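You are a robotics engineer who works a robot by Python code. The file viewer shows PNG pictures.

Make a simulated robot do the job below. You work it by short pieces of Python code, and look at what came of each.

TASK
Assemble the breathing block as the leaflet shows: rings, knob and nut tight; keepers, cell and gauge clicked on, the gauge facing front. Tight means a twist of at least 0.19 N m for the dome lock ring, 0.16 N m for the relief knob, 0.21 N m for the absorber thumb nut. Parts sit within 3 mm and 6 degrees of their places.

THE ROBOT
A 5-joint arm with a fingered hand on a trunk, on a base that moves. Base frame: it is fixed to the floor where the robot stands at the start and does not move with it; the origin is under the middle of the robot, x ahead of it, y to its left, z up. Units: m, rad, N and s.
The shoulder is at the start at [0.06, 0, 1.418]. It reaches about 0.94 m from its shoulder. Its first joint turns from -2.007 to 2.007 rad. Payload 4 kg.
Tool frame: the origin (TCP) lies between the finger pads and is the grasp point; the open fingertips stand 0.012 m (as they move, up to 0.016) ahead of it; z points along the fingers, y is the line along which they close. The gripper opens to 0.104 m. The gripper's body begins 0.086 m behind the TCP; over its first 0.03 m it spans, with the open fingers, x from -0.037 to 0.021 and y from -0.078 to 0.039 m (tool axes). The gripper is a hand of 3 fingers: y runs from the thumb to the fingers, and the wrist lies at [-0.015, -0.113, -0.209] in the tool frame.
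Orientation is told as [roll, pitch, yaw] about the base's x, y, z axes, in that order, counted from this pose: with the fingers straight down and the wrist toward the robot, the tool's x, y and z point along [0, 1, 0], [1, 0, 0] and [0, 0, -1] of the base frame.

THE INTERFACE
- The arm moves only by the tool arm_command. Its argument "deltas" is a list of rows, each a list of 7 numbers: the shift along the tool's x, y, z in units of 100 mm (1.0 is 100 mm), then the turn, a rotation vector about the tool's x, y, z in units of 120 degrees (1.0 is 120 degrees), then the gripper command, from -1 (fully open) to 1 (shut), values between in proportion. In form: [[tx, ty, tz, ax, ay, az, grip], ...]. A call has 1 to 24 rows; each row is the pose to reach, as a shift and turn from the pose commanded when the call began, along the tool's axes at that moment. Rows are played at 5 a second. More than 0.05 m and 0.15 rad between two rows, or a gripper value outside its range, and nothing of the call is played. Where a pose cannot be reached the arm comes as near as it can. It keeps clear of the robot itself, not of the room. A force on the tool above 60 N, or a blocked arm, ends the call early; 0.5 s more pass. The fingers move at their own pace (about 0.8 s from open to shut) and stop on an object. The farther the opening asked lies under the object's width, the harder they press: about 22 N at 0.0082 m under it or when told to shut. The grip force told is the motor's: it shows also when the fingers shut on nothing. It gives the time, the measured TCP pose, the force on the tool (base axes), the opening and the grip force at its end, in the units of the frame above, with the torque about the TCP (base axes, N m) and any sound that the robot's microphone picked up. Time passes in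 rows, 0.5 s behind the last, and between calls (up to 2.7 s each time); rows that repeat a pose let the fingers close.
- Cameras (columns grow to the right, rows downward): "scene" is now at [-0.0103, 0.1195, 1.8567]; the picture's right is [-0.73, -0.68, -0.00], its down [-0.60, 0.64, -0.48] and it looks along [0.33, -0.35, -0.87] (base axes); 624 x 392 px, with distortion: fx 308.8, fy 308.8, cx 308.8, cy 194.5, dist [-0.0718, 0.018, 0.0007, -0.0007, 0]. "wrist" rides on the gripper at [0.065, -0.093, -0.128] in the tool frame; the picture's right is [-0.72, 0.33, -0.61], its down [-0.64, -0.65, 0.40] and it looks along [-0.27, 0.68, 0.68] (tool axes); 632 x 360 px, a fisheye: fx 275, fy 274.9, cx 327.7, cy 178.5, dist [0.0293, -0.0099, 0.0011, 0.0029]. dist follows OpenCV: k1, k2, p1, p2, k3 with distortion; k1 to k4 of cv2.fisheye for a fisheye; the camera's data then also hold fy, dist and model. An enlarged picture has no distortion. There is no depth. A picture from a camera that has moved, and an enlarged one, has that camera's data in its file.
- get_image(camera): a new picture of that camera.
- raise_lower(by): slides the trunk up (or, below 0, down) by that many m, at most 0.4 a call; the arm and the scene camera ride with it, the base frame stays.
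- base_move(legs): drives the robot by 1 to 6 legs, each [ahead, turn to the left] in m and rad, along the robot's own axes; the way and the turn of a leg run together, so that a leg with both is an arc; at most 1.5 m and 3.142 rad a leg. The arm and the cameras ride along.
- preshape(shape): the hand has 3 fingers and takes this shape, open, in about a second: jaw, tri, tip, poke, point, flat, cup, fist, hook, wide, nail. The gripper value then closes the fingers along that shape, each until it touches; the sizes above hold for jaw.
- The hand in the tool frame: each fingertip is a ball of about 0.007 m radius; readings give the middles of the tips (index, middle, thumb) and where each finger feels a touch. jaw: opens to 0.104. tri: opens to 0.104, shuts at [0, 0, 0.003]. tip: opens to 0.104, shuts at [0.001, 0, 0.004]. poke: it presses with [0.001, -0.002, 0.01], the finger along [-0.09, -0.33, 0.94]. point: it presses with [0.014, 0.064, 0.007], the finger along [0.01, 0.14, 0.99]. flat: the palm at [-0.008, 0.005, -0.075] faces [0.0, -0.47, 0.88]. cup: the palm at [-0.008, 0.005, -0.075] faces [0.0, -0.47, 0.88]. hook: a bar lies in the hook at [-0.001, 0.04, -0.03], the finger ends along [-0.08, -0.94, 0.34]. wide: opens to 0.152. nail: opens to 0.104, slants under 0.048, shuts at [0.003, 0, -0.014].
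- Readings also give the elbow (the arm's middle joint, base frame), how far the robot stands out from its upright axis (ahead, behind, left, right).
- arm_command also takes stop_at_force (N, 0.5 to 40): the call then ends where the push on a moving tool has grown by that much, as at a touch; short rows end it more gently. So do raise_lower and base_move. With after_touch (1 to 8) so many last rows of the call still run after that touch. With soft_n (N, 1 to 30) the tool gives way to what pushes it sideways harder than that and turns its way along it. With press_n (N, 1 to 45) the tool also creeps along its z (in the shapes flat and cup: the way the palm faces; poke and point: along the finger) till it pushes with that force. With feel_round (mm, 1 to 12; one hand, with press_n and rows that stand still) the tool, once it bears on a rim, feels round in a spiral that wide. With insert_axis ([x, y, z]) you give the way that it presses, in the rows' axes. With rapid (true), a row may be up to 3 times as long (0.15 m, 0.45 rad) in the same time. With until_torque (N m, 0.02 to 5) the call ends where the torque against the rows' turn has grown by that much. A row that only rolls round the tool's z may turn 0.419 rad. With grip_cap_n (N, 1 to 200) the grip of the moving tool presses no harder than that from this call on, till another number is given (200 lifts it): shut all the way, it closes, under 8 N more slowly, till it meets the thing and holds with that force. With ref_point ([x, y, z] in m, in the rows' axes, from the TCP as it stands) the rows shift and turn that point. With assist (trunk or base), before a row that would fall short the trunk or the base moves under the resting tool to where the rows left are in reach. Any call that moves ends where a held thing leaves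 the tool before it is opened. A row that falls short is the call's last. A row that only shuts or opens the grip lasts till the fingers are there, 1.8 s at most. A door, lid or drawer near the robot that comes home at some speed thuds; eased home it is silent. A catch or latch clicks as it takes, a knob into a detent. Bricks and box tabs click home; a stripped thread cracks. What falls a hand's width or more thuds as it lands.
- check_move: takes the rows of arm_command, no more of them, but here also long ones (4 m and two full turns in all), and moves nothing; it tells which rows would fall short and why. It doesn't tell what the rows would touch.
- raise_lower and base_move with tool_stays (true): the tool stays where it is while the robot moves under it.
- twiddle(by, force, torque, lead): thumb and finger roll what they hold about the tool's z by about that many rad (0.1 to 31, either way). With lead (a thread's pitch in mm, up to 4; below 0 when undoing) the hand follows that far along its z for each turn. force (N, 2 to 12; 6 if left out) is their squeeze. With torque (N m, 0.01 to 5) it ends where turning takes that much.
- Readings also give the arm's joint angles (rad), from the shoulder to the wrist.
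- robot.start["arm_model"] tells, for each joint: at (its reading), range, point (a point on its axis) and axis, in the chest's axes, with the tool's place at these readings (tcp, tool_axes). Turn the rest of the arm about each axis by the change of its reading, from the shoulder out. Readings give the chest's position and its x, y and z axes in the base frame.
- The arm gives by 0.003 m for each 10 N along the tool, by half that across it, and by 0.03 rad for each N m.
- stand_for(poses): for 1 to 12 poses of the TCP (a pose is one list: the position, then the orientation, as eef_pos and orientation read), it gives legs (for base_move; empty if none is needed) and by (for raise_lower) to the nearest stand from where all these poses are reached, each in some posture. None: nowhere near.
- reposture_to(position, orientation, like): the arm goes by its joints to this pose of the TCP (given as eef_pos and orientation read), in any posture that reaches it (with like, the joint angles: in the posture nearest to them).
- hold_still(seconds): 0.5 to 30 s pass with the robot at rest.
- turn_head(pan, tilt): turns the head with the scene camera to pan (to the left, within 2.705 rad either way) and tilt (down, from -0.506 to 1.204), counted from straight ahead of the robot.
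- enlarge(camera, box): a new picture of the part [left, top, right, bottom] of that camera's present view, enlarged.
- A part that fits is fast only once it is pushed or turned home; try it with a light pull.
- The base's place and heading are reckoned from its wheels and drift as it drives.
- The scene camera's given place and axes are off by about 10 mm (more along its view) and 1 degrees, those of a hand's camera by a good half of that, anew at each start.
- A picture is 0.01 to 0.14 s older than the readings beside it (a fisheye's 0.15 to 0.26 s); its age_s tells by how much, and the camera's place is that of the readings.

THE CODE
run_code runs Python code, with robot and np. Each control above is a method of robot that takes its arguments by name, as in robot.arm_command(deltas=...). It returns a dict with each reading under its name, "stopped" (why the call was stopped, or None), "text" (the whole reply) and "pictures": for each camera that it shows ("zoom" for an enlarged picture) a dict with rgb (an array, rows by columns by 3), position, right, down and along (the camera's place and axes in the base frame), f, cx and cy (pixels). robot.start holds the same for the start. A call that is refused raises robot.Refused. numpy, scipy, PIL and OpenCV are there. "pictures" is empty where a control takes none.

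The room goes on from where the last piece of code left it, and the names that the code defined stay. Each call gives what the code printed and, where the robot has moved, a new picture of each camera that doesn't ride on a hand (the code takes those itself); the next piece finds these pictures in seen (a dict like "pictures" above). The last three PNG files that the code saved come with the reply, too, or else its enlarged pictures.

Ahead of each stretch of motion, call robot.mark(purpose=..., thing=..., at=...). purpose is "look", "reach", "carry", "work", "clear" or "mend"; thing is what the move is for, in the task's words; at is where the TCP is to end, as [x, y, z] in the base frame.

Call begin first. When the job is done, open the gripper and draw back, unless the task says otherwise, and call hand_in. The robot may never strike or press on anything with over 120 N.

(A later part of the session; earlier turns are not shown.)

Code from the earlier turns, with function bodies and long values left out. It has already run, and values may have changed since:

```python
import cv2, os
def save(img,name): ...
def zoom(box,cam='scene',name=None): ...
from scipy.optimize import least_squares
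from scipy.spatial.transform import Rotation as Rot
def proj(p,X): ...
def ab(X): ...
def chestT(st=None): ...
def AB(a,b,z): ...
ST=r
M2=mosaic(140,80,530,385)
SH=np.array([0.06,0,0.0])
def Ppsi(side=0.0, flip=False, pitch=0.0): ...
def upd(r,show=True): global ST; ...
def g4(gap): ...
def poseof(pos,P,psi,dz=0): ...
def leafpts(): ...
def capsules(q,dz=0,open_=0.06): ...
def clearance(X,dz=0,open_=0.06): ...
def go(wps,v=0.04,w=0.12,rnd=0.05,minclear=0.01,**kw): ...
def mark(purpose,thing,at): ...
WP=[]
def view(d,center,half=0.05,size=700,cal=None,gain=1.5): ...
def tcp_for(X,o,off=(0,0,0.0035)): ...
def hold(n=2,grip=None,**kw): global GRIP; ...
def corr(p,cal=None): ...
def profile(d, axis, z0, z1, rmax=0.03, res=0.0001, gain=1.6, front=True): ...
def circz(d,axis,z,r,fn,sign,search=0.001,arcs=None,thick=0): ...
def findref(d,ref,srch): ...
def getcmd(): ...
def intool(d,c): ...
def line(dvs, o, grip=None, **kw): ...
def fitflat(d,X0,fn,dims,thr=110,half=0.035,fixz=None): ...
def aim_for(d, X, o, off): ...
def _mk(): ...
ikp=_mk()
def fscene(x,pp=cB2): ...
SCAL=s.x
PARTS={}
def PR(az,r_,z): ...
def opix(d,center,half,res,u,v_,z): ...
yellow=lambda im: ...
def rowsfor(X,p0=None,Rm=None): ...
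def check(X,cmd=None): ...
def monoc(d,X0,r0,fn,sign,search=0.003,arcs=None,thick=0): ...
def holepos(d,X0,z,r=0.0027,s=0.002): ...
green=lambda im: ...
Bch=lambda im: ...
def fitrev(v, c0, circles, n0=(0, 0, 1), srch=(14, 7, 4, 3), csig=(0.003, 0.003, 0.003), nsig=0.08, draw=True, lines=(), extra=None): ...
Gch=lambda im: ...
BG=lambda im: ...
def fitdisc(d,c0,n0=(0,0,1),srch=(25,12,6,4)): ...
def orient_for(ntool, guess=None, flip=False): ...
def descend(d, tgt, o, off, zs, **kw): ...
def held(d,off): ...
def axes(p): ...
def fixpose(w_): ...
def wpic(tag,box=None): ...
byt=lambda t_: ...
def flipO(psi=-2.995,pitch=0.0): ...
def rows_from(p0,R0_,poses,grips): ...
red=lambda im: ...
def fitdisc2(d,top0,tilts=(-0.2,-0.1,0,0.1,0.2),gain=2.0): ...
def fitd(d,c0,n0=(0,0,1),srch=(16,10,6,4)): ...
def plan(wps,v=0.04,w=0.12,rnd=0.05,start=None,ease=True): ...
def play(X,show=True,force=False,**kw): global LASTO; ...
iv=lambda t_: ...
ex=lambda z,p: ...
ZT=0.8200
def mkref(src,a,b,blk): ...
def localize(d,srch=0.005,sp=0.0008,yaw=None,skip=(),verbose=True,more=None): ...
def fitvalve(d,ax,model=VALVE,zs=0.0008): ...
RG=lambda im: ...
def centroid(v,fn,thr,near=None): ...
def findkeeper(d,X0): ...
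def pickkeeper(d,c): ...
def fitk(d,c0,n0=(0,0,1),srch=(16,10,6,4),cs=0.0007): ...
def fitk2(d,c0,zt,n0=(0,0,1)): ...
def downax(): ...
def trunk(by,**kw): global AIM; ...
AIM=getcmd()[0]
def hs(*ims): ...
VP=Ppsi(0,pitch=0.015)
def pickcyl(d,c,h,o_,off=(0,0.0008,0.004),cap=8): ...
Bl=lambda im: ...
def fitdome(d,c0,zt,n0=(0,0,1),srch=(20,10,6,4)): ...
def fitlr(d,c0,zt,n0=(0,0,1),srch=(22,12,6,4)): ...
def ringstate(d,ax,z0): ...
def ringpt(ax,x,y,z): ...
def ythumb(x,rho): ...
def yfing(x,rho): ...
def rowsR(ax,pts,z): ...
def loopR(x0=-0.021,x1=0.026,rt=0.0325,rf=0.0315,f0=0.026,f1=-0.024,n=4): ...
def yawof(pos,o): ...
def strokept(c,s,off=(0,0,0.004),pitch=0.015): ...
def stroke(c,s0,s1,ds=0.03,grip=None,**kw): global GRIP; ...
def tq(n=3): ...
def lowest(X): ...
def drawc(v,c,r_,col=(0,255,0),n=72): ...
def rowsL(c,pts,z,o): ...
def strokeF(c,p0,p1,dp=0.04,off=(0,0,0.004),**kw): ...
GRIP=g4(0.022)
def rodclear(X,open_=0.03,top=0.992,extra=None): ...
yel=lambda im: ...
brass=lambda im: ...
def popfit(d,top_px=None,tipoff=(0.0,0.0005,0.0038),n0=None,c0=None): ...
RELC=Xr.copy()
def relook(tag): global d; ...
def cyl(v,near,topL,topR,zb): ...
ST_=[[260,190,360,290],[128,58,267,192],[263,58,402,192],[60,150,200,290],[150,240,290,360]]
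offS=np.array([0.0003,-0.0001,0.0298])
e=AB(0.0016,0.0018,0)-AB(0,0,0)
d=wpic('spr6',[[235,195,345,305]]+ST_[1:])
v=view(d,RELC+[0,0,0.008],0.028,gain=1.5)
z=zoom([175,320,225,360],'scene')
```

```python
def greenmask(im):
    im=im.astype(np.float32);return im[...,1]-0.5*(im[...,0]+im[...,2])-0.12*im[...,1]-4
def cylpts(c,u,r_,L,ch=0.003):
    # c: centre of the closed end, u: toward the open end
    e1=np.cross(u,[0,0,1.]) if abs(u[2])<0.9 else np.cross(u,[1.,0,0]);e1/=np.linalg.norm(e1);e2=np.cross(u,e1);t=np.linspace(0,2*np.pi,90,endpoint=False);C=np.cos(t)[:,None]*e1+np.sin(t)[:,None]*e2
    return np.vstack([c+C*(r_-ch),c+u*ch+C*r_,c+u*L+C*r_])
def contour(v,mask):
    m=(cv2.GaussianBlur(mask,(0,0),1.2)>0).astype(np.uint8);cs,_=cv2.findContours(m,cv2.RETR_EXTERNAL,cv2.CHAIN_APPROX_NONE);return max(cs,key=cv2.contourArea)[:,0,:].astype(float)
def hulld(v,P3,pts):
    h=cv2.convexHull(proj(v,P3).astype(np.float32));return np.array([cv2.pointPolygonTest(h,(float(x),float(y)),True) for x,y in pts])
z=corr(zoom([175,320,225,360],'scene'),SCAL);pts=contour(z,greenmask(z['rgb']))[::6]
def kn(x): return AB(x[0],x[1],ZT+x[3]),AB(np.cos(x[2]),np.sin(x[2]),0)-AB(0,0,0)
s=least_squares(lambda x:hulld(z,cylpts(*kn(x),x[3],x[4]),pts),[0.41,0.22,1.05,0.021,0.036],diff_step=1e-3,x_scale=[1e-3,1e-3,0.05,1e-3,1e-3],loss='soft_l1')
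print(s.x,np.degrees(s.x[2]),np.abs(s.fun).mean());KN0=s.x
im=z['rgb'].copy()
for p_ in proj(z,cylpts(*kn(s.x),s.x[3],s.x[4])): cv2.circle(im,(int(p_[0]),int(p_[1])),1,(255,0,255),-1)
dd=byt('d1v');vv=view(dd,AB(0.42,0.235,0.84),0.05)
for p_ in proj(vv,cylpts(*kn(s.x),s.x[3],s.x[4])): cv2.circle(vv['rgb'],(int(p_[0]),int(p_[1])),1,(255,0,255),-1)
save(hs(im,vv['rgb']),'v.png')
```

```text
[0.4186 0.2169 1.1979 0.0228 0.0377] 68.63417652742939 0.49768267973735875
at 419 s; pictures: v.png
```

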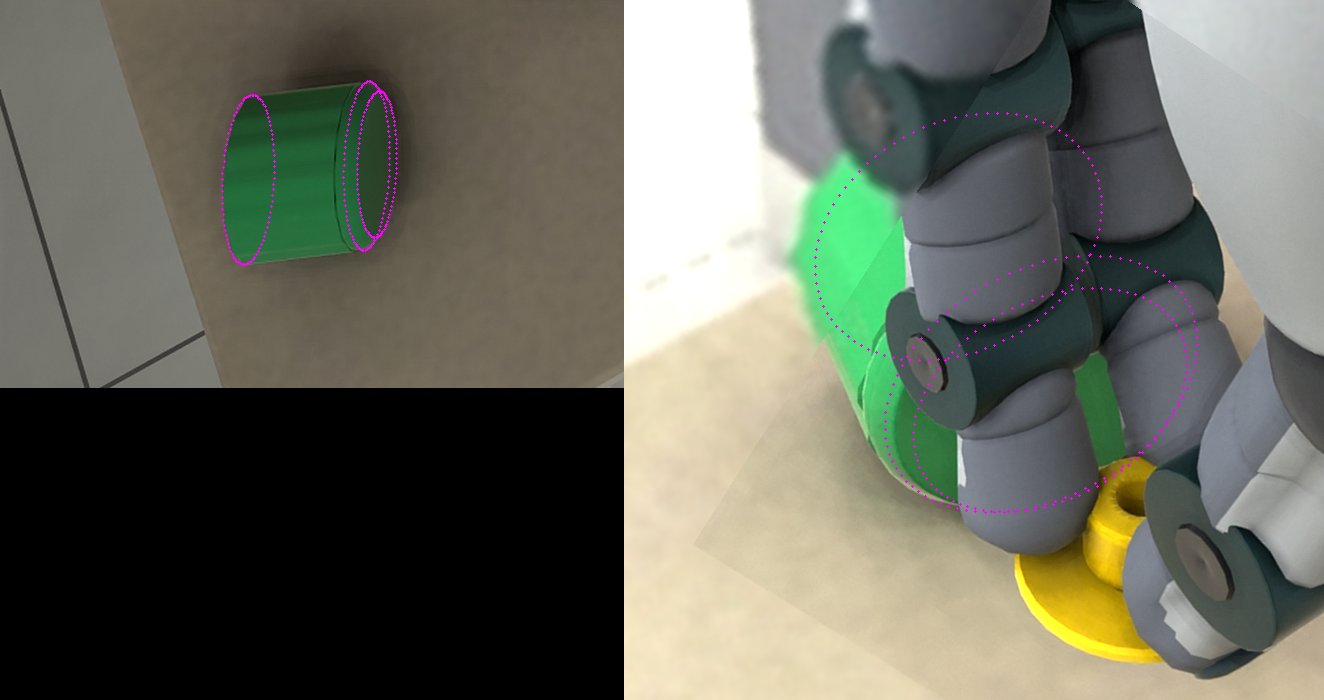

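```python
cK,uK=kn(KN0);GK=cK+uK*0.015
from scipy.optimize import brentq
def lowz(p_,o,open_=0.035):
    q,ok=ikp(p_,*o);cs=capsules(q,0,open_);return {nm:round(min(a[2],b[2])-r_,3) for nm,(a,b,r_) in cs.items() if nm in('fore','hand','cam')}
for P_ in np.arange(2.0,3.3,0.1):
    f=lambda ps:poseof(GK,P_,ps)[0][:,1]@uK
    pss=np.linspace(-3,3,61);fv=[f(x) for x in pss]
    for i in range(60):
        if fv[i]*fv[i+1]<0:
            ps=brentq(f,pss[i],pss[i+1]);R_,q,ok=poseof(GK,P_,ps);ut=R_.T@uK
            o2=orient_for(-ut,guess=(2.5,np.sign(ps)*1.0));R2,q2,ok2=poseof(RELC+[0,0,0.025],*o2)
            print('P %.1f psi %.2f'%(P_,ps),ok,'beta %.0f'%np.degrees(np.arctan2(ut[0],ut[2])),'ytilt %.0f'%np.degrees(np.arcsin(R_[2,1])),lowz(GK,(P_,ps)),'q',q[[0,1,3,5]].round(2),'| place',np.round(o2,2),ok2,(R2@ut).round(2),'z ab',ab(R2[:,2]).round(2))
```

```text
P 2.3 psi -2.24 True beta -23 ytilt -50 {'fore': np.float64(0.937), 'hand': np.float64(0.837), 'cam': np.float64(0.881)} q [-1.42  1.49  2.12 -1.32] | place [2.39 0.62] True [ 0.  0. -1.] z ab [ 0.38 -0.11 -0.92]
P 2.3 psi 2.69 True beta 22 ytilt -70 {'fore': np.float64(0.916), 'hand': np.float64(0.821), 'cam': np.float64(0.939)} q [-1.32  1.57  2.09 -1.36] | place [ 2.41 -0.58] True [ 0.  0. -1.] z ab [-0.27 -0.25 -0.93]
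P 2.4 psi -2.05 True beta -34 ytilt -44 {'fore': np.float64(0.96), 'hand': np.float64(0.85), 'cam': np.float64(0.892)} q [-1.42  1.4   2.15 -1.15] | place [ 3.99 -2.3 ] False [ 0.  0. -1.] z ab [-0.53  0.16 -0.83]
P 2.4 psi 2.41 True beta 32 ytilt -58 {'fore': np.float64(0.937), 'hand': np.float64(0.833), 'cam': np.float64(0.959)} q [-1.3   1.5   2.13 -1.22] | place [3.97 2.33] False [ 0.  0. -1.] z ab [ 0.35  0.41 -0.84]
P 2.5 psi -1.91 True beta -43 ytilt -40 {'fore': np.float64(0.978), 'hand': np.float64(0.859), 'cam': np.float64(0.904)} q [-1.42  1.33  2.15 -0.98] | place [ 4.08 -2.15] False [ 0.  0. -1.] z ab [-0.63  0.25 -0.74]
P 2.5 psi 2.23 True beta 42 ytilt -51 {'fore': np.float64(0.956), 'hand': np.float64(0.844), 'cam': np.float64(0.971)} q [-1.28  1.42  2.15 -1.07] | place [4.07 2.17] False [ 0.  0. -1.] z ab [ 0.38  0.54 -0.75]
P 2.6 psi -1.81 True beta -51 ytilt -38 {'fore': np.float64(0.993), 'hand': np.float64(0.867), 'cam': np.float64(0.917)} q [-1.42  1.27  2.14 -0.81] | place [ 4.18 -2.03] False [ 0.  0. -1.] z ab [-0.7   0.33 -0.63]
P 2.6 psi 2.08 True beta 50 ytilt -46 {'fore': np.float64(0.974), 'hand': np.float64(0.854), 'cam': np.float64(0.979)} q [-1.27  1.35  2.16 -0.91] | place [4.17 2.04] False [ 0.  0. -1.] z ab [ 0.4   0.65 -0.65]
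P 2.7 psi -1.72 True beta -58 ytilt -37 {'fore': np.float64(1.005), 'hand': np.float64(0.873), 'cam': np.float64(0.93)} q [-1.42  1.22  2.1  -0.63] | place [ 4.28 -1.93] False [ 0.  0. -1.] z ab [-0.75  0.4  -0.53]
P 2.7 psi 1.96 True beta 58 ytilt -42 {'fore': np.float64(0.989), 'hand': np.float64(0.862), 'cam': np.float64(0.983)} q [-1.26  1.29  2.15 -0.73] | place [4.27 1.94] False [ 0.  0. -1.] z ab [ 0.41  0.74 -0.54]
P 2.8 psi -1.64 True beta -66 ytilt -36 {'fore': np.float64(1.014), 'hand': np.float64(0.877), 'cam': np.float64(0.942)} q [-1.42  1.19  2.06 -0.45] | place [ 1.24 -1.84] False [-0. -0.  1.] z ab [-0.3  -0.86  0.41]
P 2.8 psi 1.86 True beta 65 ytilt -40 {'fore': np.float64(1.001), 'hand': np.float64(0.869), 'cam': np.float64(0.984)} q [-1.25  1.24  2.12 -0.56] | place [1.23 1.84] True [-0. -0.  1.] z ab [ 0.72 -0.55  0.42]
P 2.9 psi -1.57 True beta -73 ytilt -36 {'fore': np.float64(1.02), 'hand': np.float64(0.88), 'cam': np.float64(0.953)} q [-1.42  1.18  2.   -0.28] | place [ 1.33 -1.75] True [-0. -0.  1.] z ab [-0.3  -0.91  0.29]
P 2.9 psi 1.77 True beta 73 ytilt -39 {'fore': np.float64(1.011), 'hand': np.float64(0.874), 'cam': np.float64(0.984)} q [-1.25  1.2   2.08 -0.38] | place [1.33 1.76] True [-0. -0.  1.] z ab [ 0.74 -0.6   0.3 ]
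P 3.0 psi -1.50 True beta -80 ytilt -36 {'fore': np.float64(1.023), 'hand': np.float64(0.881), 'cam': np.float64(0.962)} q [-1.41  1.18  1.93 -0.1 ] | place [ 1.43 -1.68] True [-0. -0.  1.] z ab [-0.3  -0.94  0.17]
P 3.0 psi 1.69 True beta 80 ytilt -38 {'fore': np.float64(1.018), 'hand': np.float64(0.878), 'cam': np.float64(0.98)} q [-1.24  1.18  2.02 -0.21] | place [1.43 1.68] True [-0. -0.  1.] z ab [ 0.75 -0.64  0.18]
P 3.1 psi -1.43 True beta -87 ytilt -37 {'fore': np.float64(1.024), 'hand': np.float64(0.881), 'cam': np.float64(0.97)} q [-1.41  1.19  1.84  0.07] | place [ 1.53 -1.6 ] True [-0. -0.  1.] z ab [-0.3  -0.95  0.05]
P 3.1 psi 1.61 True beta 87 ytilt -37 {'fore': np.float64(1.022), 'hand': np.float64(0.88), 'cam': np.float64(0.976)} q [-1.24  1.17  1.96 -0.03] | place [1.53 1.6 ] True [-0. -0.  1.] z ab [ 0.76 -0.65  0.05]
P 3.2 psi -1.35 True beta -94 ytilt -38 {'fore': np.float64(1.022), 'hand': np.float64(0.88), 'cam': np.float64(0.976)} q [-1.41  1.21  1.75  0.24] | place [ 1.63 -1.53] True [-0. -0.  1.] z ab [-0.3  -0.95 -0.07]
P 3.2 psi 1.53 True beta 94 ytilt -37 {'fore': np.float64(1.024), 'hand': np.float64(0.881), 'cam': np.float64(0.969)} q [-1.24  1.18  1.88  0.14] | place [1.63 1.53] True [-0. -0.  1.] z ab [ 0.75 -0.65 -0.07]
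at 419 s; pictures: none, as the robot has not moved
```

```python
def azof(p_):
    s_=ab(chestT()[0]+chestT()[1]@SH);d_=ab(p_)-s_;return np.degrees(np.arctan2(d_[1],d_[0])),np.hypot(d_[0],d_[1])
def abv(v_): return ab(np.array(v_,float))-ab(np.zeros(3))
def yaz(p_,o): y=abv(poseof(p_,*o)[0][:,1]);return np.degrees(np.arctan2(y[1],y[0]))
mid=cK+uK*0.019
for s in (0,0.05,0.1,0.15): print(s,yaz(mid,Ppsi(s)))
Q=AB(0.70,-0.74,ZT+0.0225);print(azof(Q))
for s in (0.4,0.5,0.6,0.7):
    o=Ppsi(s);u2=poseof(Q,*o)[0][:,1];print('set-down s',s,np.round(o,2),'yaz',yaz(Q,o)-azof(Q)[0])
    for P_ in (2.2,2.3,2.4,2.5):
        f=lambda ps:poseof(Q,P_,ps)[0][:,1]@u2
        try: ps=brentq(f,-2.0,-0.3)
        except: continue
        R_,q,ok=poseof(Q,P_,ps);ut=R_.T@u2
        o2=orient_for(-ut,guess=(2.2,1.0));R2,q2,ok2=poseof(RELC+[0,0,0.025],*o2)
        print('   P %.1f psi %.2f'%(P_,ps),ok,'beta %.0f'%np.degrees(np.arctan2(ut[0],ut[2])),'ytilt %.0f'%np.degrees(np.arcsin(R_[2,1])),{k_:float(v_) for k_,v_ in lowz(Q,(P_,ps)).items()},'| place',np.round(o2,2),ok2,q2[[1,3,5]].round(2),{k_:float(v_) for k_,v_ in lowz(RELC+[0,0,0.025],o2).items()})
```

```text
0 71.77559770351995
0.05 67.5705905801534
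0.1 63.4288118795896
0.15 59.39518509226419
(np.float64(-56.86751168561281), np.float64(0.7046996758114256))
set-down s 0.4 [2.4  0.61] yaz -29.97889860314895
   P 2.2 psi -1.51 True beta -32 ytilt -19 {'fore': 0.94, 'hand': 0.853, 'cam': 0.855} | place [2.32 0.8 ] True [ 1.14  2.01 -0.83] {'fore': 1.032, 'hand': 0.944, 'cam': 1.032}
   P 2.3 psi -1.46 True beta -38 ytilt -19 {'fore': 0.959, 'hand': 0.86, 'cam': 0.872} | place [2.25 0.92] True [ 1.18  2.02 -0.95] {'fore': 1.017, 'hand': 0.937, 'cam': 1.03}
   P 2.4 psi -1.40 True beta -45 ytilt -21 {'fore': 0.975, 'hand': 0.867, 'cam': 0.888} | place [2.18 1.02] True [ 1.23  2.02 -1.07] {'fore': 1.001, 'hand': 0.929, 'cam': 1.026}
   P 2.5 psi -1.35 True beta -51 ytilt -22 {'fore': 0.989, 'hand': 0.873, 'cam': 0.904} | place [2.1  1.11] True [ 1.29  2.01 -1.19] {'fore': 0.983, 'hand': 0.921, 'cam': 1.02}
set-down s 0.5 [2.35 0.74] yaz -35.29835221469283
   P 2.2 psi -1.33 True beta -37 ytilt -11 {'fore': 0.945, 'hand': 0.859, 'cam': 0.857} | place [2.26 0.89] True [ 1.17  2.02 -0.93] {'fore': 1.021, 'hand': 0.938, 'cam': 1.031}
   P 2.3 psi -1.29 True beta -42 ytilt -14 {'fore': 0.962, 'hand': 0.865, 'cam': 0.874} | place [2.2  0.99] True [ 1.22  2.02 -1.03] {'fore': 1.007, 'hand': 0.932, 'cam': 1.027}
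   P 2.4 psi -1.26 True beta -48 ytilt -16 {'fore': 0.978, 'hand': 0.871, 'cam': 0.89} | place [2.14 1.07] True [ 1.26  2.01 -1.14] {'fore': 0.991, 'hand': 0.925, 'cam': 1.023}
   P 2.5 psi -1.22 True beta -54 ytilt -19 {'fore': 0.992, 'hand': 0.876, 'cam': 0.905} | place [2.06 1.15] True [ 1.31  2.   -1.25] {'fore': 0.974, 'hand': 0.917, 'cam': 1.016}
set-down s 0.6 [2.29 0.85] yaz -39.804782244573786
   P 2.2 psi -1.18 True beta -41 ytilt -6 {'fore': 0.948, 'hand': 0.863, 'cam': 0.86} | place [2.22 0.97] True [ 1.21  2.02 -1.01] {'fore': 1.01, 'hand': 0.933, 'cam': 1.028}
   P 2.3 psi -1.16 True beta -46 ytilt -10 {'fore': 0.965, 'hand': 0.869, 'cam': 0.876} | place [2.16 1.04] True [ 1.25  2.02 -1.1 ] {'fore': 0.997, 'hand': 0.927, 'cam': 1.025}
   P 2.4 psi -1.14 True beta -51 ytilt -13 {'fore': 0.98, 'hand': 0.874, 'cam': 0.892} | place [2.1  1.12] True [ 1.29  2.   -1.2 ] {'fore': 0.982, 'hand': 0.921, 'cam': 1.02}
   P 2.5 psi -1.11 True beta -56 ytilt -16 {'fore': 0.993, 'hand': 0.878, 'cam': 0.907} | place [2.03 1.19] True [ 1.34  1.99 -1.29] {'fore': 0.966, 'hand': 0.914, 'cam': 1.012}
set-down s 0.7 [2.23 0.95] yaz -43.57051915979099
   P 2.2 psi -1.07 True beta -45 ytilt -3 {'fore': 0.95, 'hand': 0.866, 'cam': 0.863} | place [2.17 1.03] True [ 1.24  2.02 -1.08] {'fore': 1.0, 'hand': 0.929, 'cam': 1.026}
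   P 2.3 psi -1.06 True beta -49 ytilt -6 {'fore': 0.967, 'hand': 0.871, 'cam': 0.879} | place [2.12 1.09] True [ 1.27  2.01 -1.16] {'fore': 0.988, 'hand': 0.923, 'cam': 1.022}
   P 2.4 psi -1.05 True beta -54 ytilt -10 {'fore': 0.982, 'hand': 0.876, 'cam': 0.894} | place [2.06 1.15] True [ 1.31  2.   -1.25] {'fore': 0.974, 'hand': 0.917, 'cam': 1.016}
   P 2.5 psi -1.03 True beta -58 ytilt -14 {'fore': 0.995, 'hand': 0.88, 'cam': 0.909} | place [2.   1.21] True [ 1.36  1.98 -1.33] {'fore': 0.959, 'hand': 0.91, 'cam': 1.007}
at 419 s; pictures: none, as the robot has not moved
```

```python
oK=Ppsi(0.04,pitch=0.015);hov=np.r_[mid[:2],0.915]
wps=[(PR(-62,0.50,1.04),VP,GRIP),(PR(-28,0.47,1.145),VP,g4(0.045)),(PR(15,0.47,1.145),VP,g4(0.058)),(PR(52,0.47,1.135),VP,g4(0.058)),(PR(70,0.43,1.02),oK,g4(0.058)),(hov,oK,g4(0.058))]
X=plan(wps,v=0.047,w=0.135,rnd=0.08);print(len(X),clearance(X,open_=0.04),rodclear(X));print(check(X[:len(X)//2]));print(check(X[len(X)//2:]))
print(max(ikp(x[:3],x[3],x[4])[0][3] for x in X))
print(robot.check_move(deltas=rowsfor(np.vstack([X[::3],np.r_[hov[:2],0.862,oK,0]])))['text'][:600])
```

```text
30 {'upper': 0.315, 'fore': 0.141, 'hand': 0.07, 'cam': 0.149, 'fing': 0.047, 'thumb': 0.034} {'upper': 0.552, 'fore': 0.237, 'hand': 0.099, 'cam': 0.205, 'fing': 0.058, 'thumb': 0.124}
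every row is in reach
would fall short: row 1, 2, 3, 4, 5, 6, 7, 8, 9, 10, 11, 12, 13, 14, 15 (row 1: the arm can't take that pose from this posture; short by 0.612 m and 1.326 rad; another posture of the arm reaches the last pose; with assist the robot looks for a place from which the rows are in reach)
2.4004506754155885
every row is in reach
fingertips at the last pose, as now bent (base frame): [[0.464, 0.178, 0.859], [0.479, 0.169, 0.858], [0.448, 0.135, 0.858]]
at 419 s; pictures: scene
```

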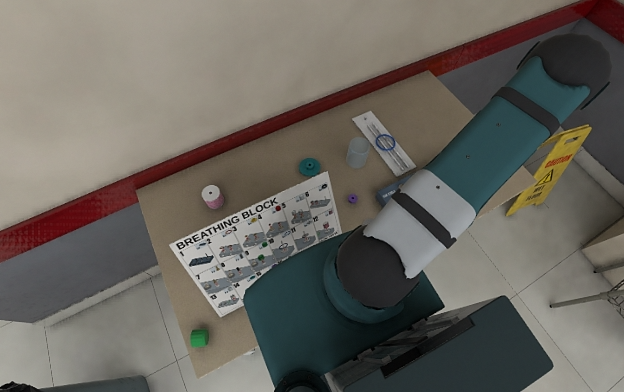

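```python
mark('reach','relief knob',np.r_[mid[:2],0.862])
r=play(X)
d=wpic('kn0',[[225,190,355,320],[228,188,382,332]]);save(d['raw']['rgb'],'w.png')
v=view(d,mid,0.045,gain=1.6)
pts=contour(v,greenmask(v['rgb']))[::8]
for p_ in proj(v,cylpts(cK,uK,KN0[3],KN0[4])): cv2.circle(v['rgb'],(int(p_[0]),int(p_[1])),1,(255,0,255),-1)
save(v['rgb'],'v.png');print(ST['fingertips'])
```

```text
t 426.5 ab [0.4262 0.2352 0.9144] o [0.038, -0.014, 1.015] F [0.1, 1.2, -0.4] T [0.0, 0.03, 0.01] gap 0.0569 gf 0.0 stop None {"joints allow a turn about the tool's z of": [0.0, 0.0]}
   meas-aim mm [ 0.7  0.5 -0.6]
[[0.0091, 0.0359, 0.0048], [-0.0091, 0.035, 0.0047], [-0.0011, -0.0366, 0.0031]]
at 426 s; pictures: scene, w.png, v.png
```

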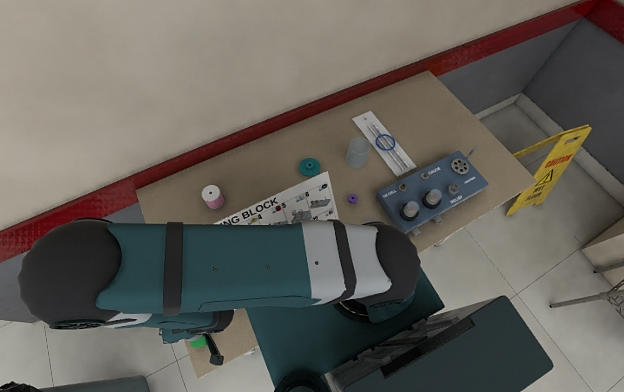

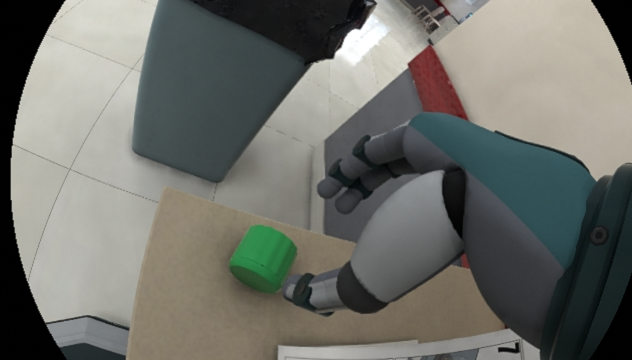

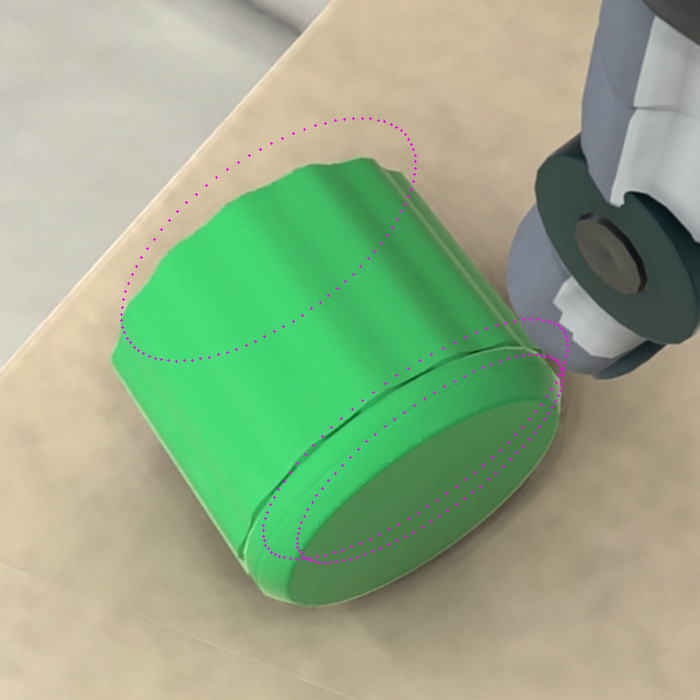

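```python
def fitknob(d,ctr,x0,fixRL=None,half=0.045):
    v=view(d,ctr,half,gain=1.4);pts=contour(v,greenmask(v['rgb'])-6)[::8]
    def un(x): return (x[3],x[4]) if fixRL is None else fixRL
    def f(x):
        r_,L=un(x);c_,u_=kn(np.r_[x[:3],r_]);return hulld(v,cylpts(c_,u_,r_,L),pts)
    s=least_squares(f,x0 if fixRL is None else x0[:3],diff_step=1e-3,x_scale=np.array([1e-3,1e-3,0.05,1e-3,1e-3])[:len(x0) if fixRL is None else 3],loss='cauchy',f_scale=3)
    x=np.r_[s.x[:3],un(s.x)];print(x,np.degrees(x[2]),np.median(np.abs(s.fun)))
    for p_ in proj(v,cylpts(*kn(x),x[3],x[4])): cv2.circle(v['rgb'],(int(p_[0]),int(p_[1])),1,(255,0,255),-1)
    return x,v
KN1,v=fitknob(d,mid,KN0+[-0.002,-0.005,0,0,0]);save(v['rgb'],'v.png')
```

```text
[0.4133 0.2145 1.1932 0.0227 0.0376] 68.36636263719762 0.5468287504113577
at 426 s; pictures: v.png
```

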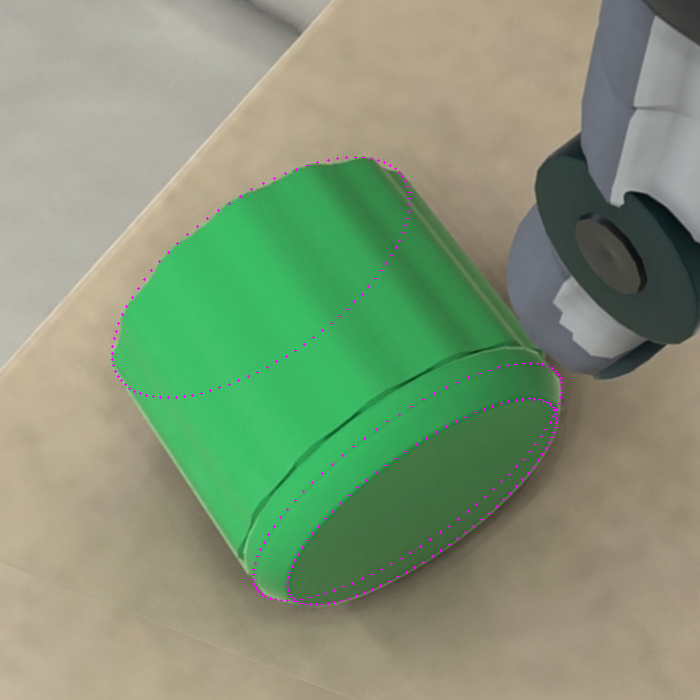

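```python
cK,uK=kn(KN1);mid=cK+uK*0.0188
for s in (0.02,0.04): print(yaz(mid,Ppsi(s,pitch=0.015)))
oK=Ppsi(0.035,pitch=0.015);offK=np.array([0,-0.0005,0.0038+0.0152])
a0=aim_for(d,mid,oK,offK);a0[2]=ZT+0.0227+offK[2]
r=go([(a0+[0,0,0.025],oK,GRIP),(a0,oK,g4(0.052))],v=0.018)
d=wpic('kn1',[[240,180,380,320]])
v=view(d,mid,0.045,gain=1.4)
for p_ in proj(v,cylpts(cK,uK,KN1[3],KN1[4])): cv2.circle(v['rgb'],(int(p_[0]),int(p_[1])),1,(255,0,255),-1)
save(v['rgb'],'v.png');print(ST['fingertips'],ST.get('touch'),intool(d,mid))
```

```text
70.70085346022148
69.01789653271544
t 428.5 ab [0.4207 0.2306 0.862 ] o [0.037, -0.014, 1.029] F [0.5, -1.3, 1.1] T [-0.01, 0.01, -0.02] gap 0.0521 gf 0.1 stop None {"joints allow a turn about the tool's z of": [0.0, 0.0]}
   meas-aim mm [ 0.3 -1.9  0.3]
[[0.0087, 0.0334, 0.0037], [-0.0085, 0.0334, 0.0037], [-0.0001, -0.0336, 0.0029]] None [0.0002 0.0004 0.0186]
at 429 s; pictures: scene, v.png
```

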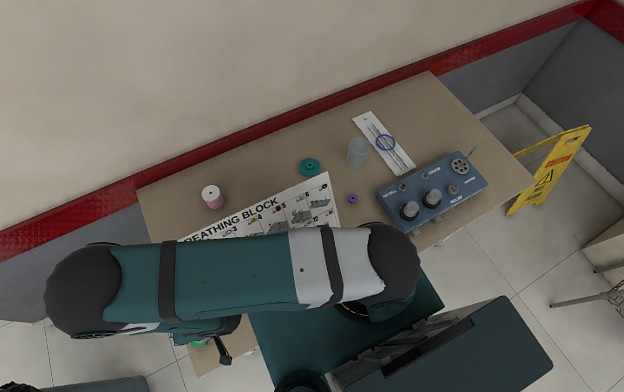

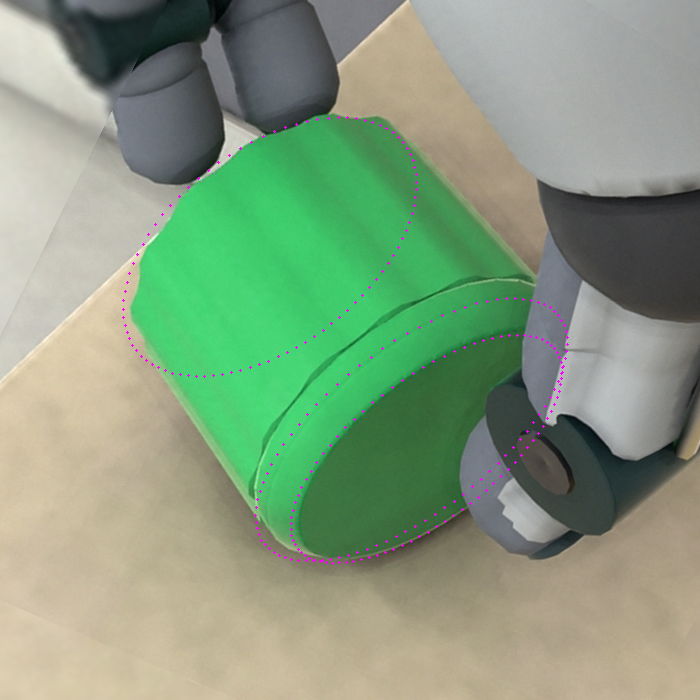

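```python
r=hold(1,grip=1.0,grip_cap_n=8);print(ST['fingertips'])
mark('carry','relief knob',Q+[0,0,0.016])
if ST.get('touch') and all(t is not None for t in ST['touch']):
    r=line([(0,0,0.006),(0,0,0.018),(0,0,0.035)],oK);print(ST['fingertips'])
d=wpic('kn2',[[240,180,380,320]])
def fitknobT(d,c0,u0,RL=(0.0227,0.0376),half=0.045,gain=1.4,wc=0.004,extra=None):
    # c0: closed-end centre, u0: axis toward the open end (world); free fit on the visible outline
    v=view(d,c0+u0*0.019,half,gain=gain);pts=contour(v,greenmask(v['rgb'])-6)[::6]
    def un(x):
        u_=Rot.from_rotvec(x[3:6]*20).apply(u0);return c0+u0*0.019+x[:3]-u_*0.019,u_
    for S in (12,5,2.5):
        x=np.zeros(6) if S==12 else s.x
        e=hulld(v,cylpts(*un(x),*RL),pts);m=e<2.5*S
        s=least_squares(lambda x:np.r_[hulld(v,cylpts(*un(x),*RL),pts[m]),x[:3]/wc*3,x[3:]*20*3,extra(*un(x)) if extra else []],x+1e-5,x_scale=1e-3,diff_step=None,jac='3-point',loss='cauchy',f_scale=S)
    c_,u_=un(s.x)
    for p_ in proj(v,cylpts(c_,u_,*RL)): cv2.circle(v['rgb'],(int(p_[0]),int(p_[1])),1,(255,0,255),-1)
    return c_,u_,v
R_=d['R'];c0=held(d,offK+[0,-0.0188,0]);v=view(d,held(d,offK),0.045,gain=1.4)
for p_ in proj(v,cylpts(c0,R_[:,1],KN1[3],KN1[4])): cv2.circle(v['rgb'],(int(p_[0]),int(p_[1])),1,(255,0,255),-1)
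save(v['rgb'],'v.png')
```

```text
t 429.8 ab [0.4207 0.2306 0.8619] o [0.037, -0.014, 1.029] F [-0.2, 0.2, -0.2] T [0.0, -0.03, 0.02] gap 0.0324 gf 8.1 stop None {'mean force': [0.11, 0.33, 0.0], 'touch': [[0.0074, 0.0175, 0.0022], [-0.0095, 0.0178, 0.0039], [0.0004, -0.0195, 0.0037]], "joints allow a turn about the tool's z of": [0.0, 0.0]}
[[0.0078, 0.0217, 0.0039], [-0.0088, 0.0231, 0.0043], [0.0001, -0.0264, 0.0032]]
t 430.9 ab [0.4194 0.2322 0.898 ] o [0.038, -0.014, 1.03] F [-0.4, 0.8, 0.1] T [-0.02, -0.04, 0.03] gap 0.0311 gf 8.2 stop None {'touch': [[0.0083, 0.0182, 0.0019], [-0.009, 0.0178, 0.0035], [0.0003, -0.0202, 0.0032]], "joints allow a turn about the tool's z of": [0.0, 0.0]}
   meas-aim mm [-1.  -0.3  1.3]
[[0.0081, 0.0206, 0.0042], [-0.0088, 0.0231, 0.0043], [0.0001, -0.0264, 0.0032]]
at 431 s; pictures: scene, v.png
```

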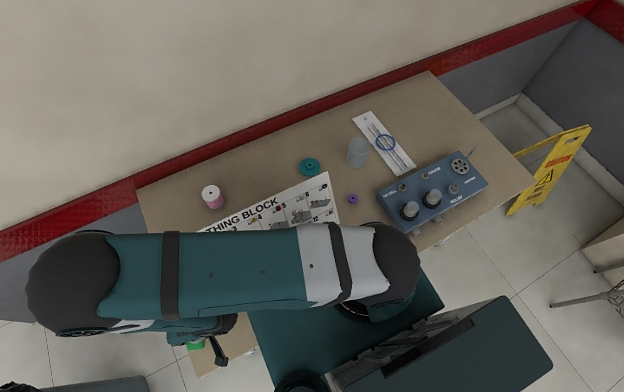

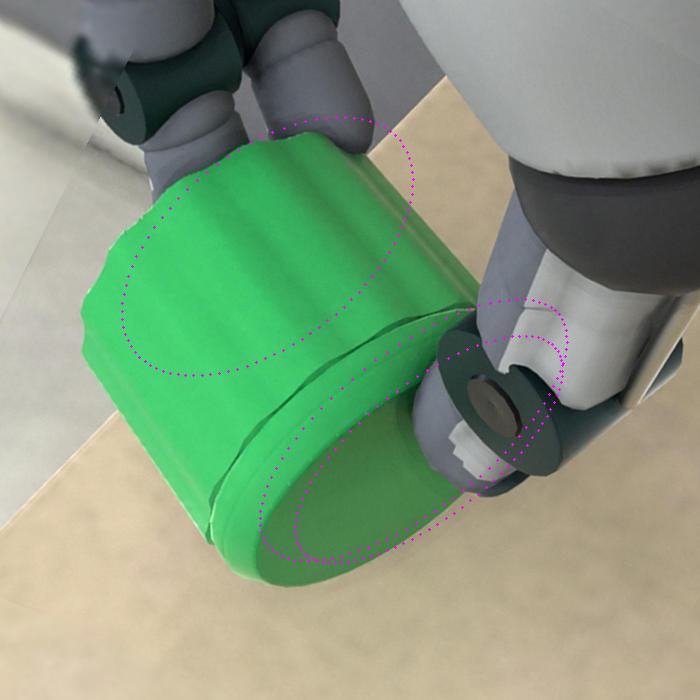

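```python
c_,u_,v=fitknobT(d,c0+R_[:,0]*0.005,R_[:,1]);print(intool(d,c_+u_*0.0188),d['R'].T@u_)
upd(robot.hold_still(seconds=1.5));print(ST['fingertips'])
d2=wpic('kn3',[[240,180,380,320]])
c2_,u2_,v2=fitknobT(d2,c_,u_);print(intool(d2,c2_+u2_*0.0188),d2['R'].T@u2_)
save(hs(v['rgb'],v2['rgb']),'v.png')
```

```text
[ 0.0063 -0.0013  0.0177] [ 0.0279  0.9986 -0.0444]
t 432.4 ab [0.4191 0.2319 0.8977] o [0.038, -0.014, 1.03] F [0.0, -0.1, 0.7] T [-0.01, -0.01, -0.03] gap 0.0311 gf 8.0 stop None {'mean force': [-0.07, 0.04, -0.44], 'touch': [[0.0089, 0.0182, 0.0013], [-0.0087, 0.0179, 0.0041], [0.0005, -0.0209, 0.0023]]}
[[0.0081, 0.0206, 0.0042], [-0.0088, 0.0231, 0.0043], [0.0001, -0.0264, 0.0032]]
[ 0.0064 -0.0013  0.0177] [ 0.0271  0.9986 -0.0452]
at 432 s; pictures: scene, v.png
```

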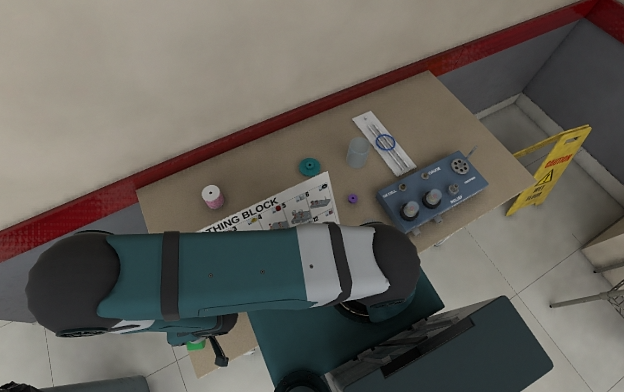

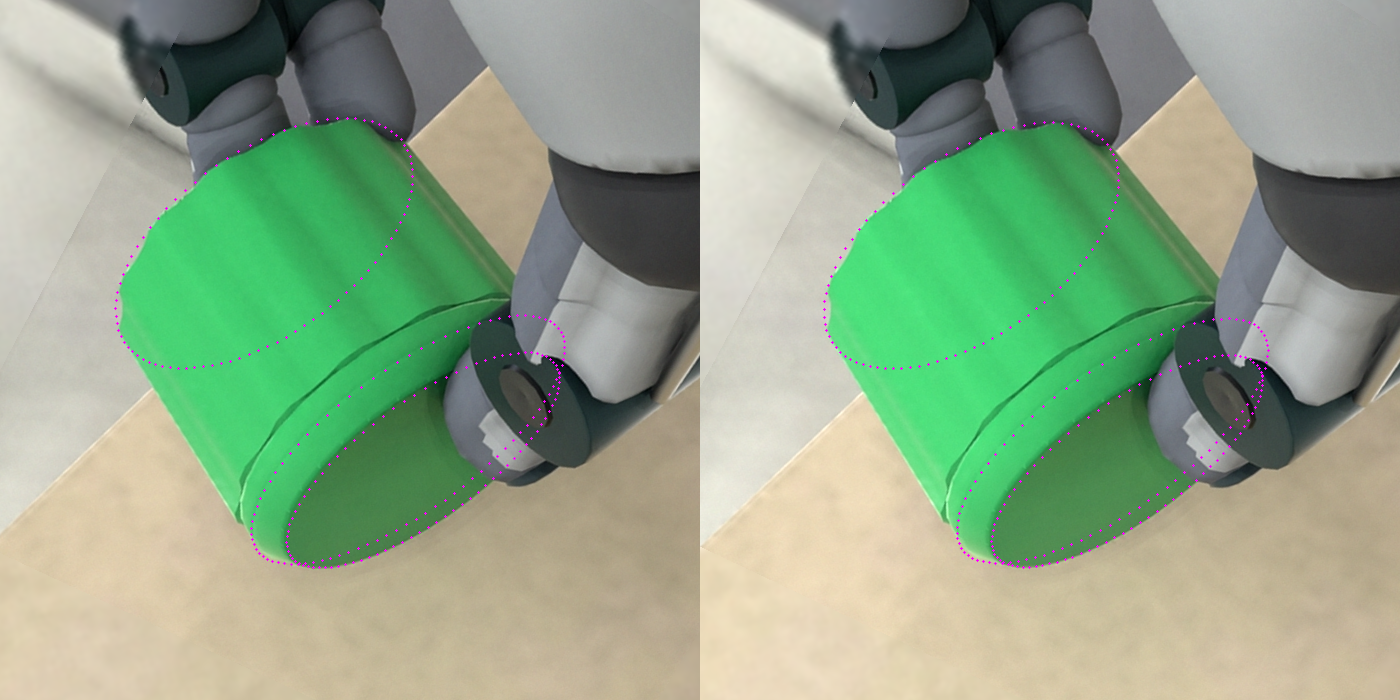

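```python
offK=np.array([0.0064,-0.0013,0.0177]);uT=np.array([0.027,0.9986,-0.045])
best=min((abs((poseof(Q,*Ppsi(0.65,pitch=pt))[0]@uT)[2]),pt) for pt in np.arange(-0.1,0.1,0.004));print(best)
oQ=Ppsi(0.65,pitch=best[1]);tQ=tcp_for(Q,oQ,offK)
wps=[(PR(72,0.43,1.03),oK,GRIP),(PR(56,0.47,1.155),VP,GRIP),(PR(15,0.47,1.16),VP,GRIP),(PR(-25,0.49,1.15),VP,GRIP),(PR(-47,0.62,1.02),Ppsi(0.4),GRIP),(tQ+[0,0,0.06],oQ,GRIP),(tQ+[0,0,0.012],oQ,GRIP)]
X=plan(wps,v=0.042,w=0.12,rnd=0.07);print(len(X),clearance(X,open_=0.03),rodclear(X),check(X))
LP=leafpts();print(min(np.linalg.norm(LP-(x[:3]+poseof(x[:3],x[3],x[4])[0]@offK),axis=1).min() for x in X)-0.03)
r=play(X);print(ST['fingertips'])
d=wpic('kn4',[[240,180,380,320]]);save(d['raw']['rgb'],'w.png')
c_,u_,v=fitknobT(d,held(d,offK-uT*0.0188),d['R']@uT);print(intool(d,c_+u_*0.0188),d['R'].T@u_,ab(c_+u_*0.0188),abv(u_));save(v['rgb'],'v.png')
```

```text
(np.float64(0.000421173452885539), np.float64(-0.06799999999999998))
37 {'upper': 0.257, 'fore': 0.143, 'hand': 0.077, 'cam': 0.17, 'fing': 0.059, 'thumb': 0.054} {'upper': 0.382, 'fore': 0.088, 'hand': 0.055, 'cam': 0.14, 'fing': 0.092, 'thumb': 0.116} every row is in reach
0.022726863016646025
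t 440.9 ab [ 0.6858 -0.7397  0.8662] o [0.604, 0.055, -1.919] F [0.3, 0.2, -0.6] T [0.01, 0.0, 0.0] gap 0.0306 gf 8.3 stop None {'touch': [[0.0084, 0.0184, 0.0018], [-0.0079, 0.0171, 0.0035], [0.0017, -0.0195, 0.0033]], "joints allow a turn about the tool's z of": [0.0, 0.0]}
   meas-aim mm [ 1.2 -0.5  0.9]
[[0.0095, 0.0197, 0.0034], [-0.0083, 0.021, 0.0033], [-0.0003, -0.0246, 0.0033]]
[ 0.0071 -0.001   0.0173] [ 0.0212  0.9979 -0.0601] [ 0.7019 -0.7406  0.8553] [-0.1849 -0.9827  0.0069]
at 441 s; pictures: scene, w.png, v.png
```

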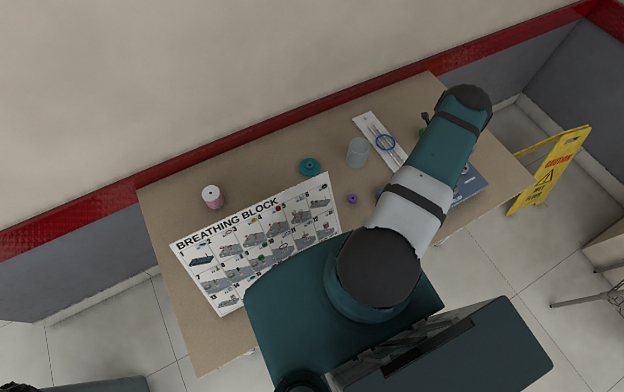

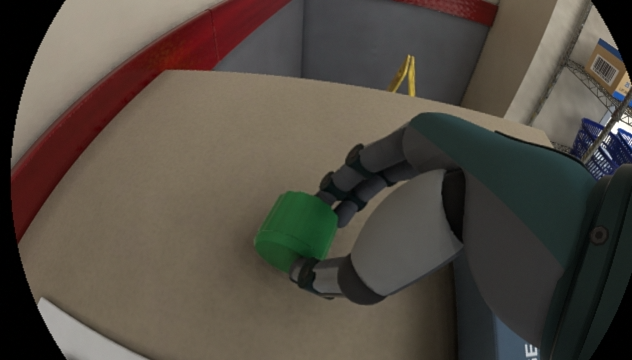

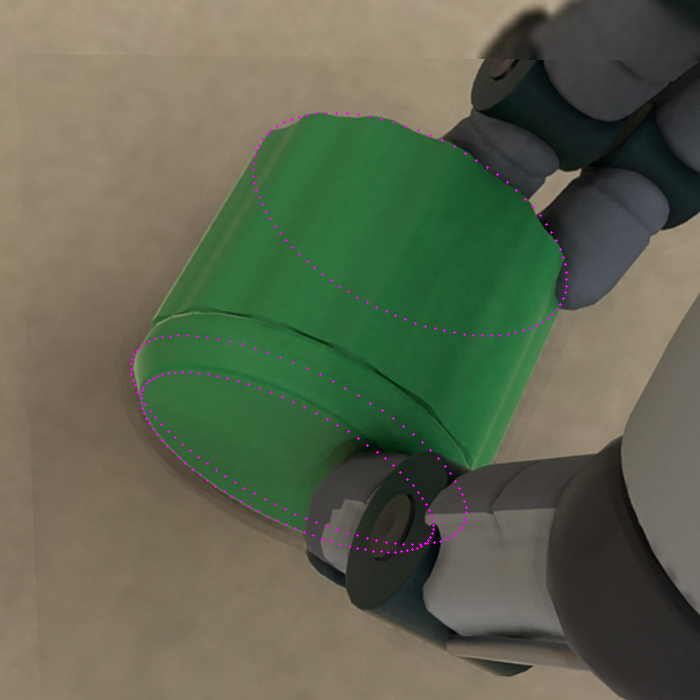

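```python
r=line([(0,0,-0.006),(0,0,-0.010),(0,0,-0.013),(0,0,-0.0155)],oQ,stop_at_force=2.0)
hold(1,grip=g4(0.060),grip_cap_n=200)
d=wpic('kn5',[[240,180,380,320]])
a_=ab(c_);ua=abv(u_)
c_,u_,v=fitknobT(d,np.r_[c_[:2],ZT+0.0227],u_*[1,1,0]);print(ab(c_+u_*0.0188),abv(u_));save(v['rgb'],'v.png');print(ST['fingertips'],ST.get('touch'))
```

```text
t 442.5 ab [ 0.6843 -0.738   0.8506] o [0.605, 0.052, -1.919] F [-0.7, 0.1, -1.0] T [0.05, -0.04, -0.02] gap 0.0322 gf 8.3 stop stopped in row 4: the force on the tool changed by as much as was asked; the commanded pose now lies on the row's line, as far along as the tool got {'touch': [[0.0086, 0.0176, -0.0013], [-0.0078, 0.0186, 0.0042], [0.0019, -0.0201, 0.0031]], "joints allow a turn about the tool's z of": [0.0, 0.0], 'stopped in row 4': "the force on the tool changed by as much as was asked; the commanded pose now lies on the row's line, as far along as the tool got"}
   meas-aim mm [-0.2  1.2  0.8]
t 443.7 ab [ 0.6844 -0.7381  0.8504] o [0.605, 0.052, -1.919] F [0.7, 0.1, -0.2] T [-0.01, -0.01, 0.0] gap 0.0587 gf 0.1 stop None {'mean force': [-0.16, -0.02, -0.14], "joints allow a turn about the tool's z of": [0.0, 0.0]}
[ 0.7232 -0.7469  0.8421] [-0.2206 -0.9753 -0.008 ]
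[[0.0096, 0.0378, 0.0044], [-0.0074, 0.0374, 0.004], [0.0003, -0.0382, 0.0024]] None
at 444 s; pictures: scene, v.png
```

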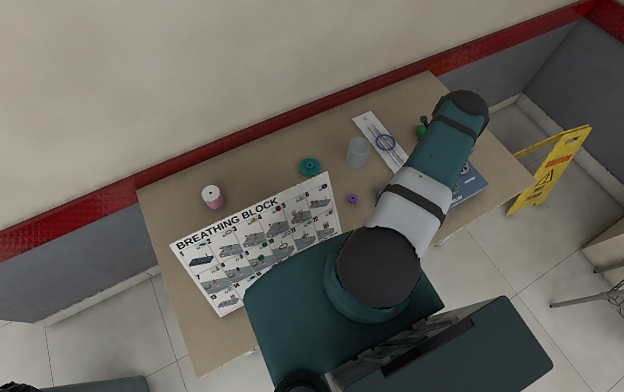

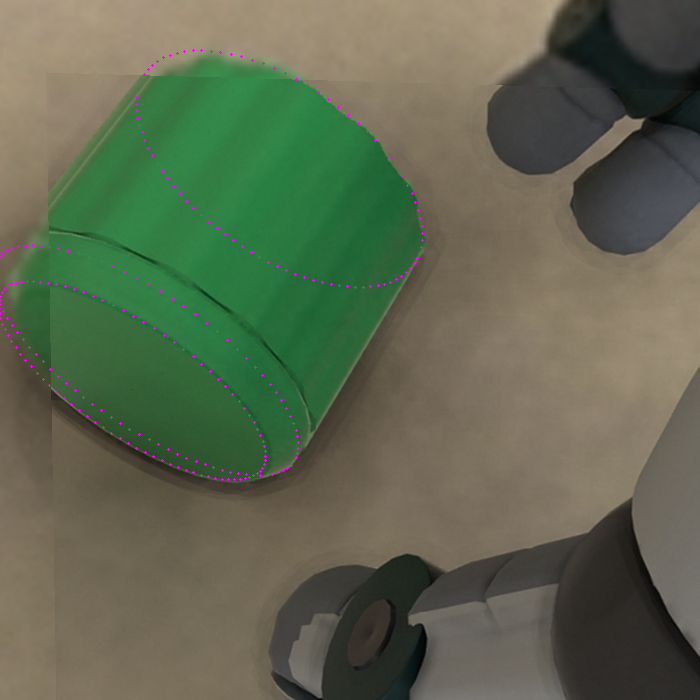

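```python
def grasp2(cm,u,P_=2.28):
    u=u*[1,1,0];u/=np.linalg.norm(u)
    G_=cm-u*0.0018;G_[2]=ZT+0.0227
    f=lambda ps:poseof(tcp_for(G_,(P_,ps),(0,0,0.004)),P_,ps)[0][:,1]@u
    ps=brentq(f,-2.0,-0.3);t_=tcp_for(G_,(P_,ps),(0,0,0.004));R_=poseof(t_,P_,ps)[0];ut=R_.T@u
    print('psi',round(ps,3),'beta %.0f'%np.degrees(np.arctan2(ut[0],ut[2])),'ytilt %.0f'%np.degrees(np.arcsin(R_[2,1])),lowz(t_,(P_,ps)))
    return t_,(P_,ps),R_
cm=c_+u_*0.0188
t2,o2,R2=grasp2(cm,u_.copy())
q=ikp(t2,*o2)[0];print({k_:ab(v_[0]).round(3) for k_,v_ in capsules(q).items()})
h2=t2-R2[:,2]*0.05
wps=[(AIM+[0,0,0.05],Ppsi(0.45),GRIP),((AIM+h2)/2+[0,0,0.05],(2.42,-0.1),GRIP),(h2+[0,0,0.01],o2,g4(0.066)),(h2,o2,g4(0.066))]
X=plan(wps,v=0.035,w=0.135,rnd=0.03);print(len(X),rodclear(X),check(X));print(lowest(X))
```

```text
psi -0.963 beta -51 ytilt -3 {'fore': np.float64(0.969), 'hand': np.float64(0.876), 'cam': np.float64(0.882)}
{'upper': array([ 0.315, -0.15 ,  1.336]), 'fore': array([ 0.516, -0.425,  1.303]), 'hand': array([ 0.648, -0.604,  1.024]), 'cam': array([ 0.665, -0.596,  0.91 ]), 'fing': array([ 0.758, -0.699,  0.907]), 'thumb': array([ 0.699, -0.686,  0.91 ])}
16 {'upper': 0.385, 'fore': 0.087, 'hand': 0.056, 'cam': 0.142, 'fing': 0.096, 'thumb': 0.117} every row is in reach
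[0.846 0.869 0.881 0.887 0.892 0.894 0.895 0.895 0.895 0.894 0.892 0.888 0.884 0.879 0.872 0.863]
at 444 s; pictures: scene
```

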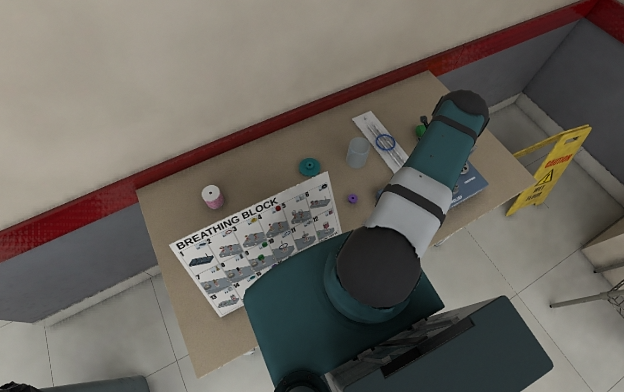

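```python
t2,o2,R2=grasp2(cm,u_.copy(),2.21)
h2=t2-R2[:,2]*0.055
wps=[(AIM+[0,0,0.05],Ppsi(0.45),GRIP),((AIM+h2)/2+[0,0,0.05],(2.42,-0.1),GRIP),(h2+[0,0,0.012],o2,g4(0.066)),(h2,o2,g4(0.066))]
X=plan(wps,v=0.035,w=0.135,rnd=0.03)
mark('reach','relief knob',t2)
r=play(X)
d=wpic('kn6',[[225,170,365,310]]);save(d['raw']['rgb'],'w.png')
a_=ab(cm-u_*0.0188);ua=abv(u_)
KN2,v=fitknob(d,cm,np.array([a_[0],a_[1],np.arctan2(ua[1],ua[0]),0.0227,0.0376]),fixRL=(0.0227,0.0376));save(v['rgb'],'v.png');print(a_)
```

```text
psi -0.964 beta -49 ytilt 0 {'fore': np.float64(0.957), 'hand': np.float64(0.872), 'cam': np.float64(0.871)}
t 448.0 ab [ 0.7319 -0.7071  0.889 ] o [-0.718, -0.006, -0.363] F [-1.1, 0.4, 0.7] T [0.01, -0.02, 0.01] gap 0.0647 gf 0.0 stop None {"joints allow a turn about the tool's z of": [0.0, 0.0]}
   meas-aim mm [-0.   0.1  1.9]
[ 0.7328 -0.7329 -1.8175  0.0227  0.0376] -104.13592108174385 3.6393903207481224
[ 0.7273 -0.7286  0.8422]
at 448 s; pictures: scene, w.png, v.png
```

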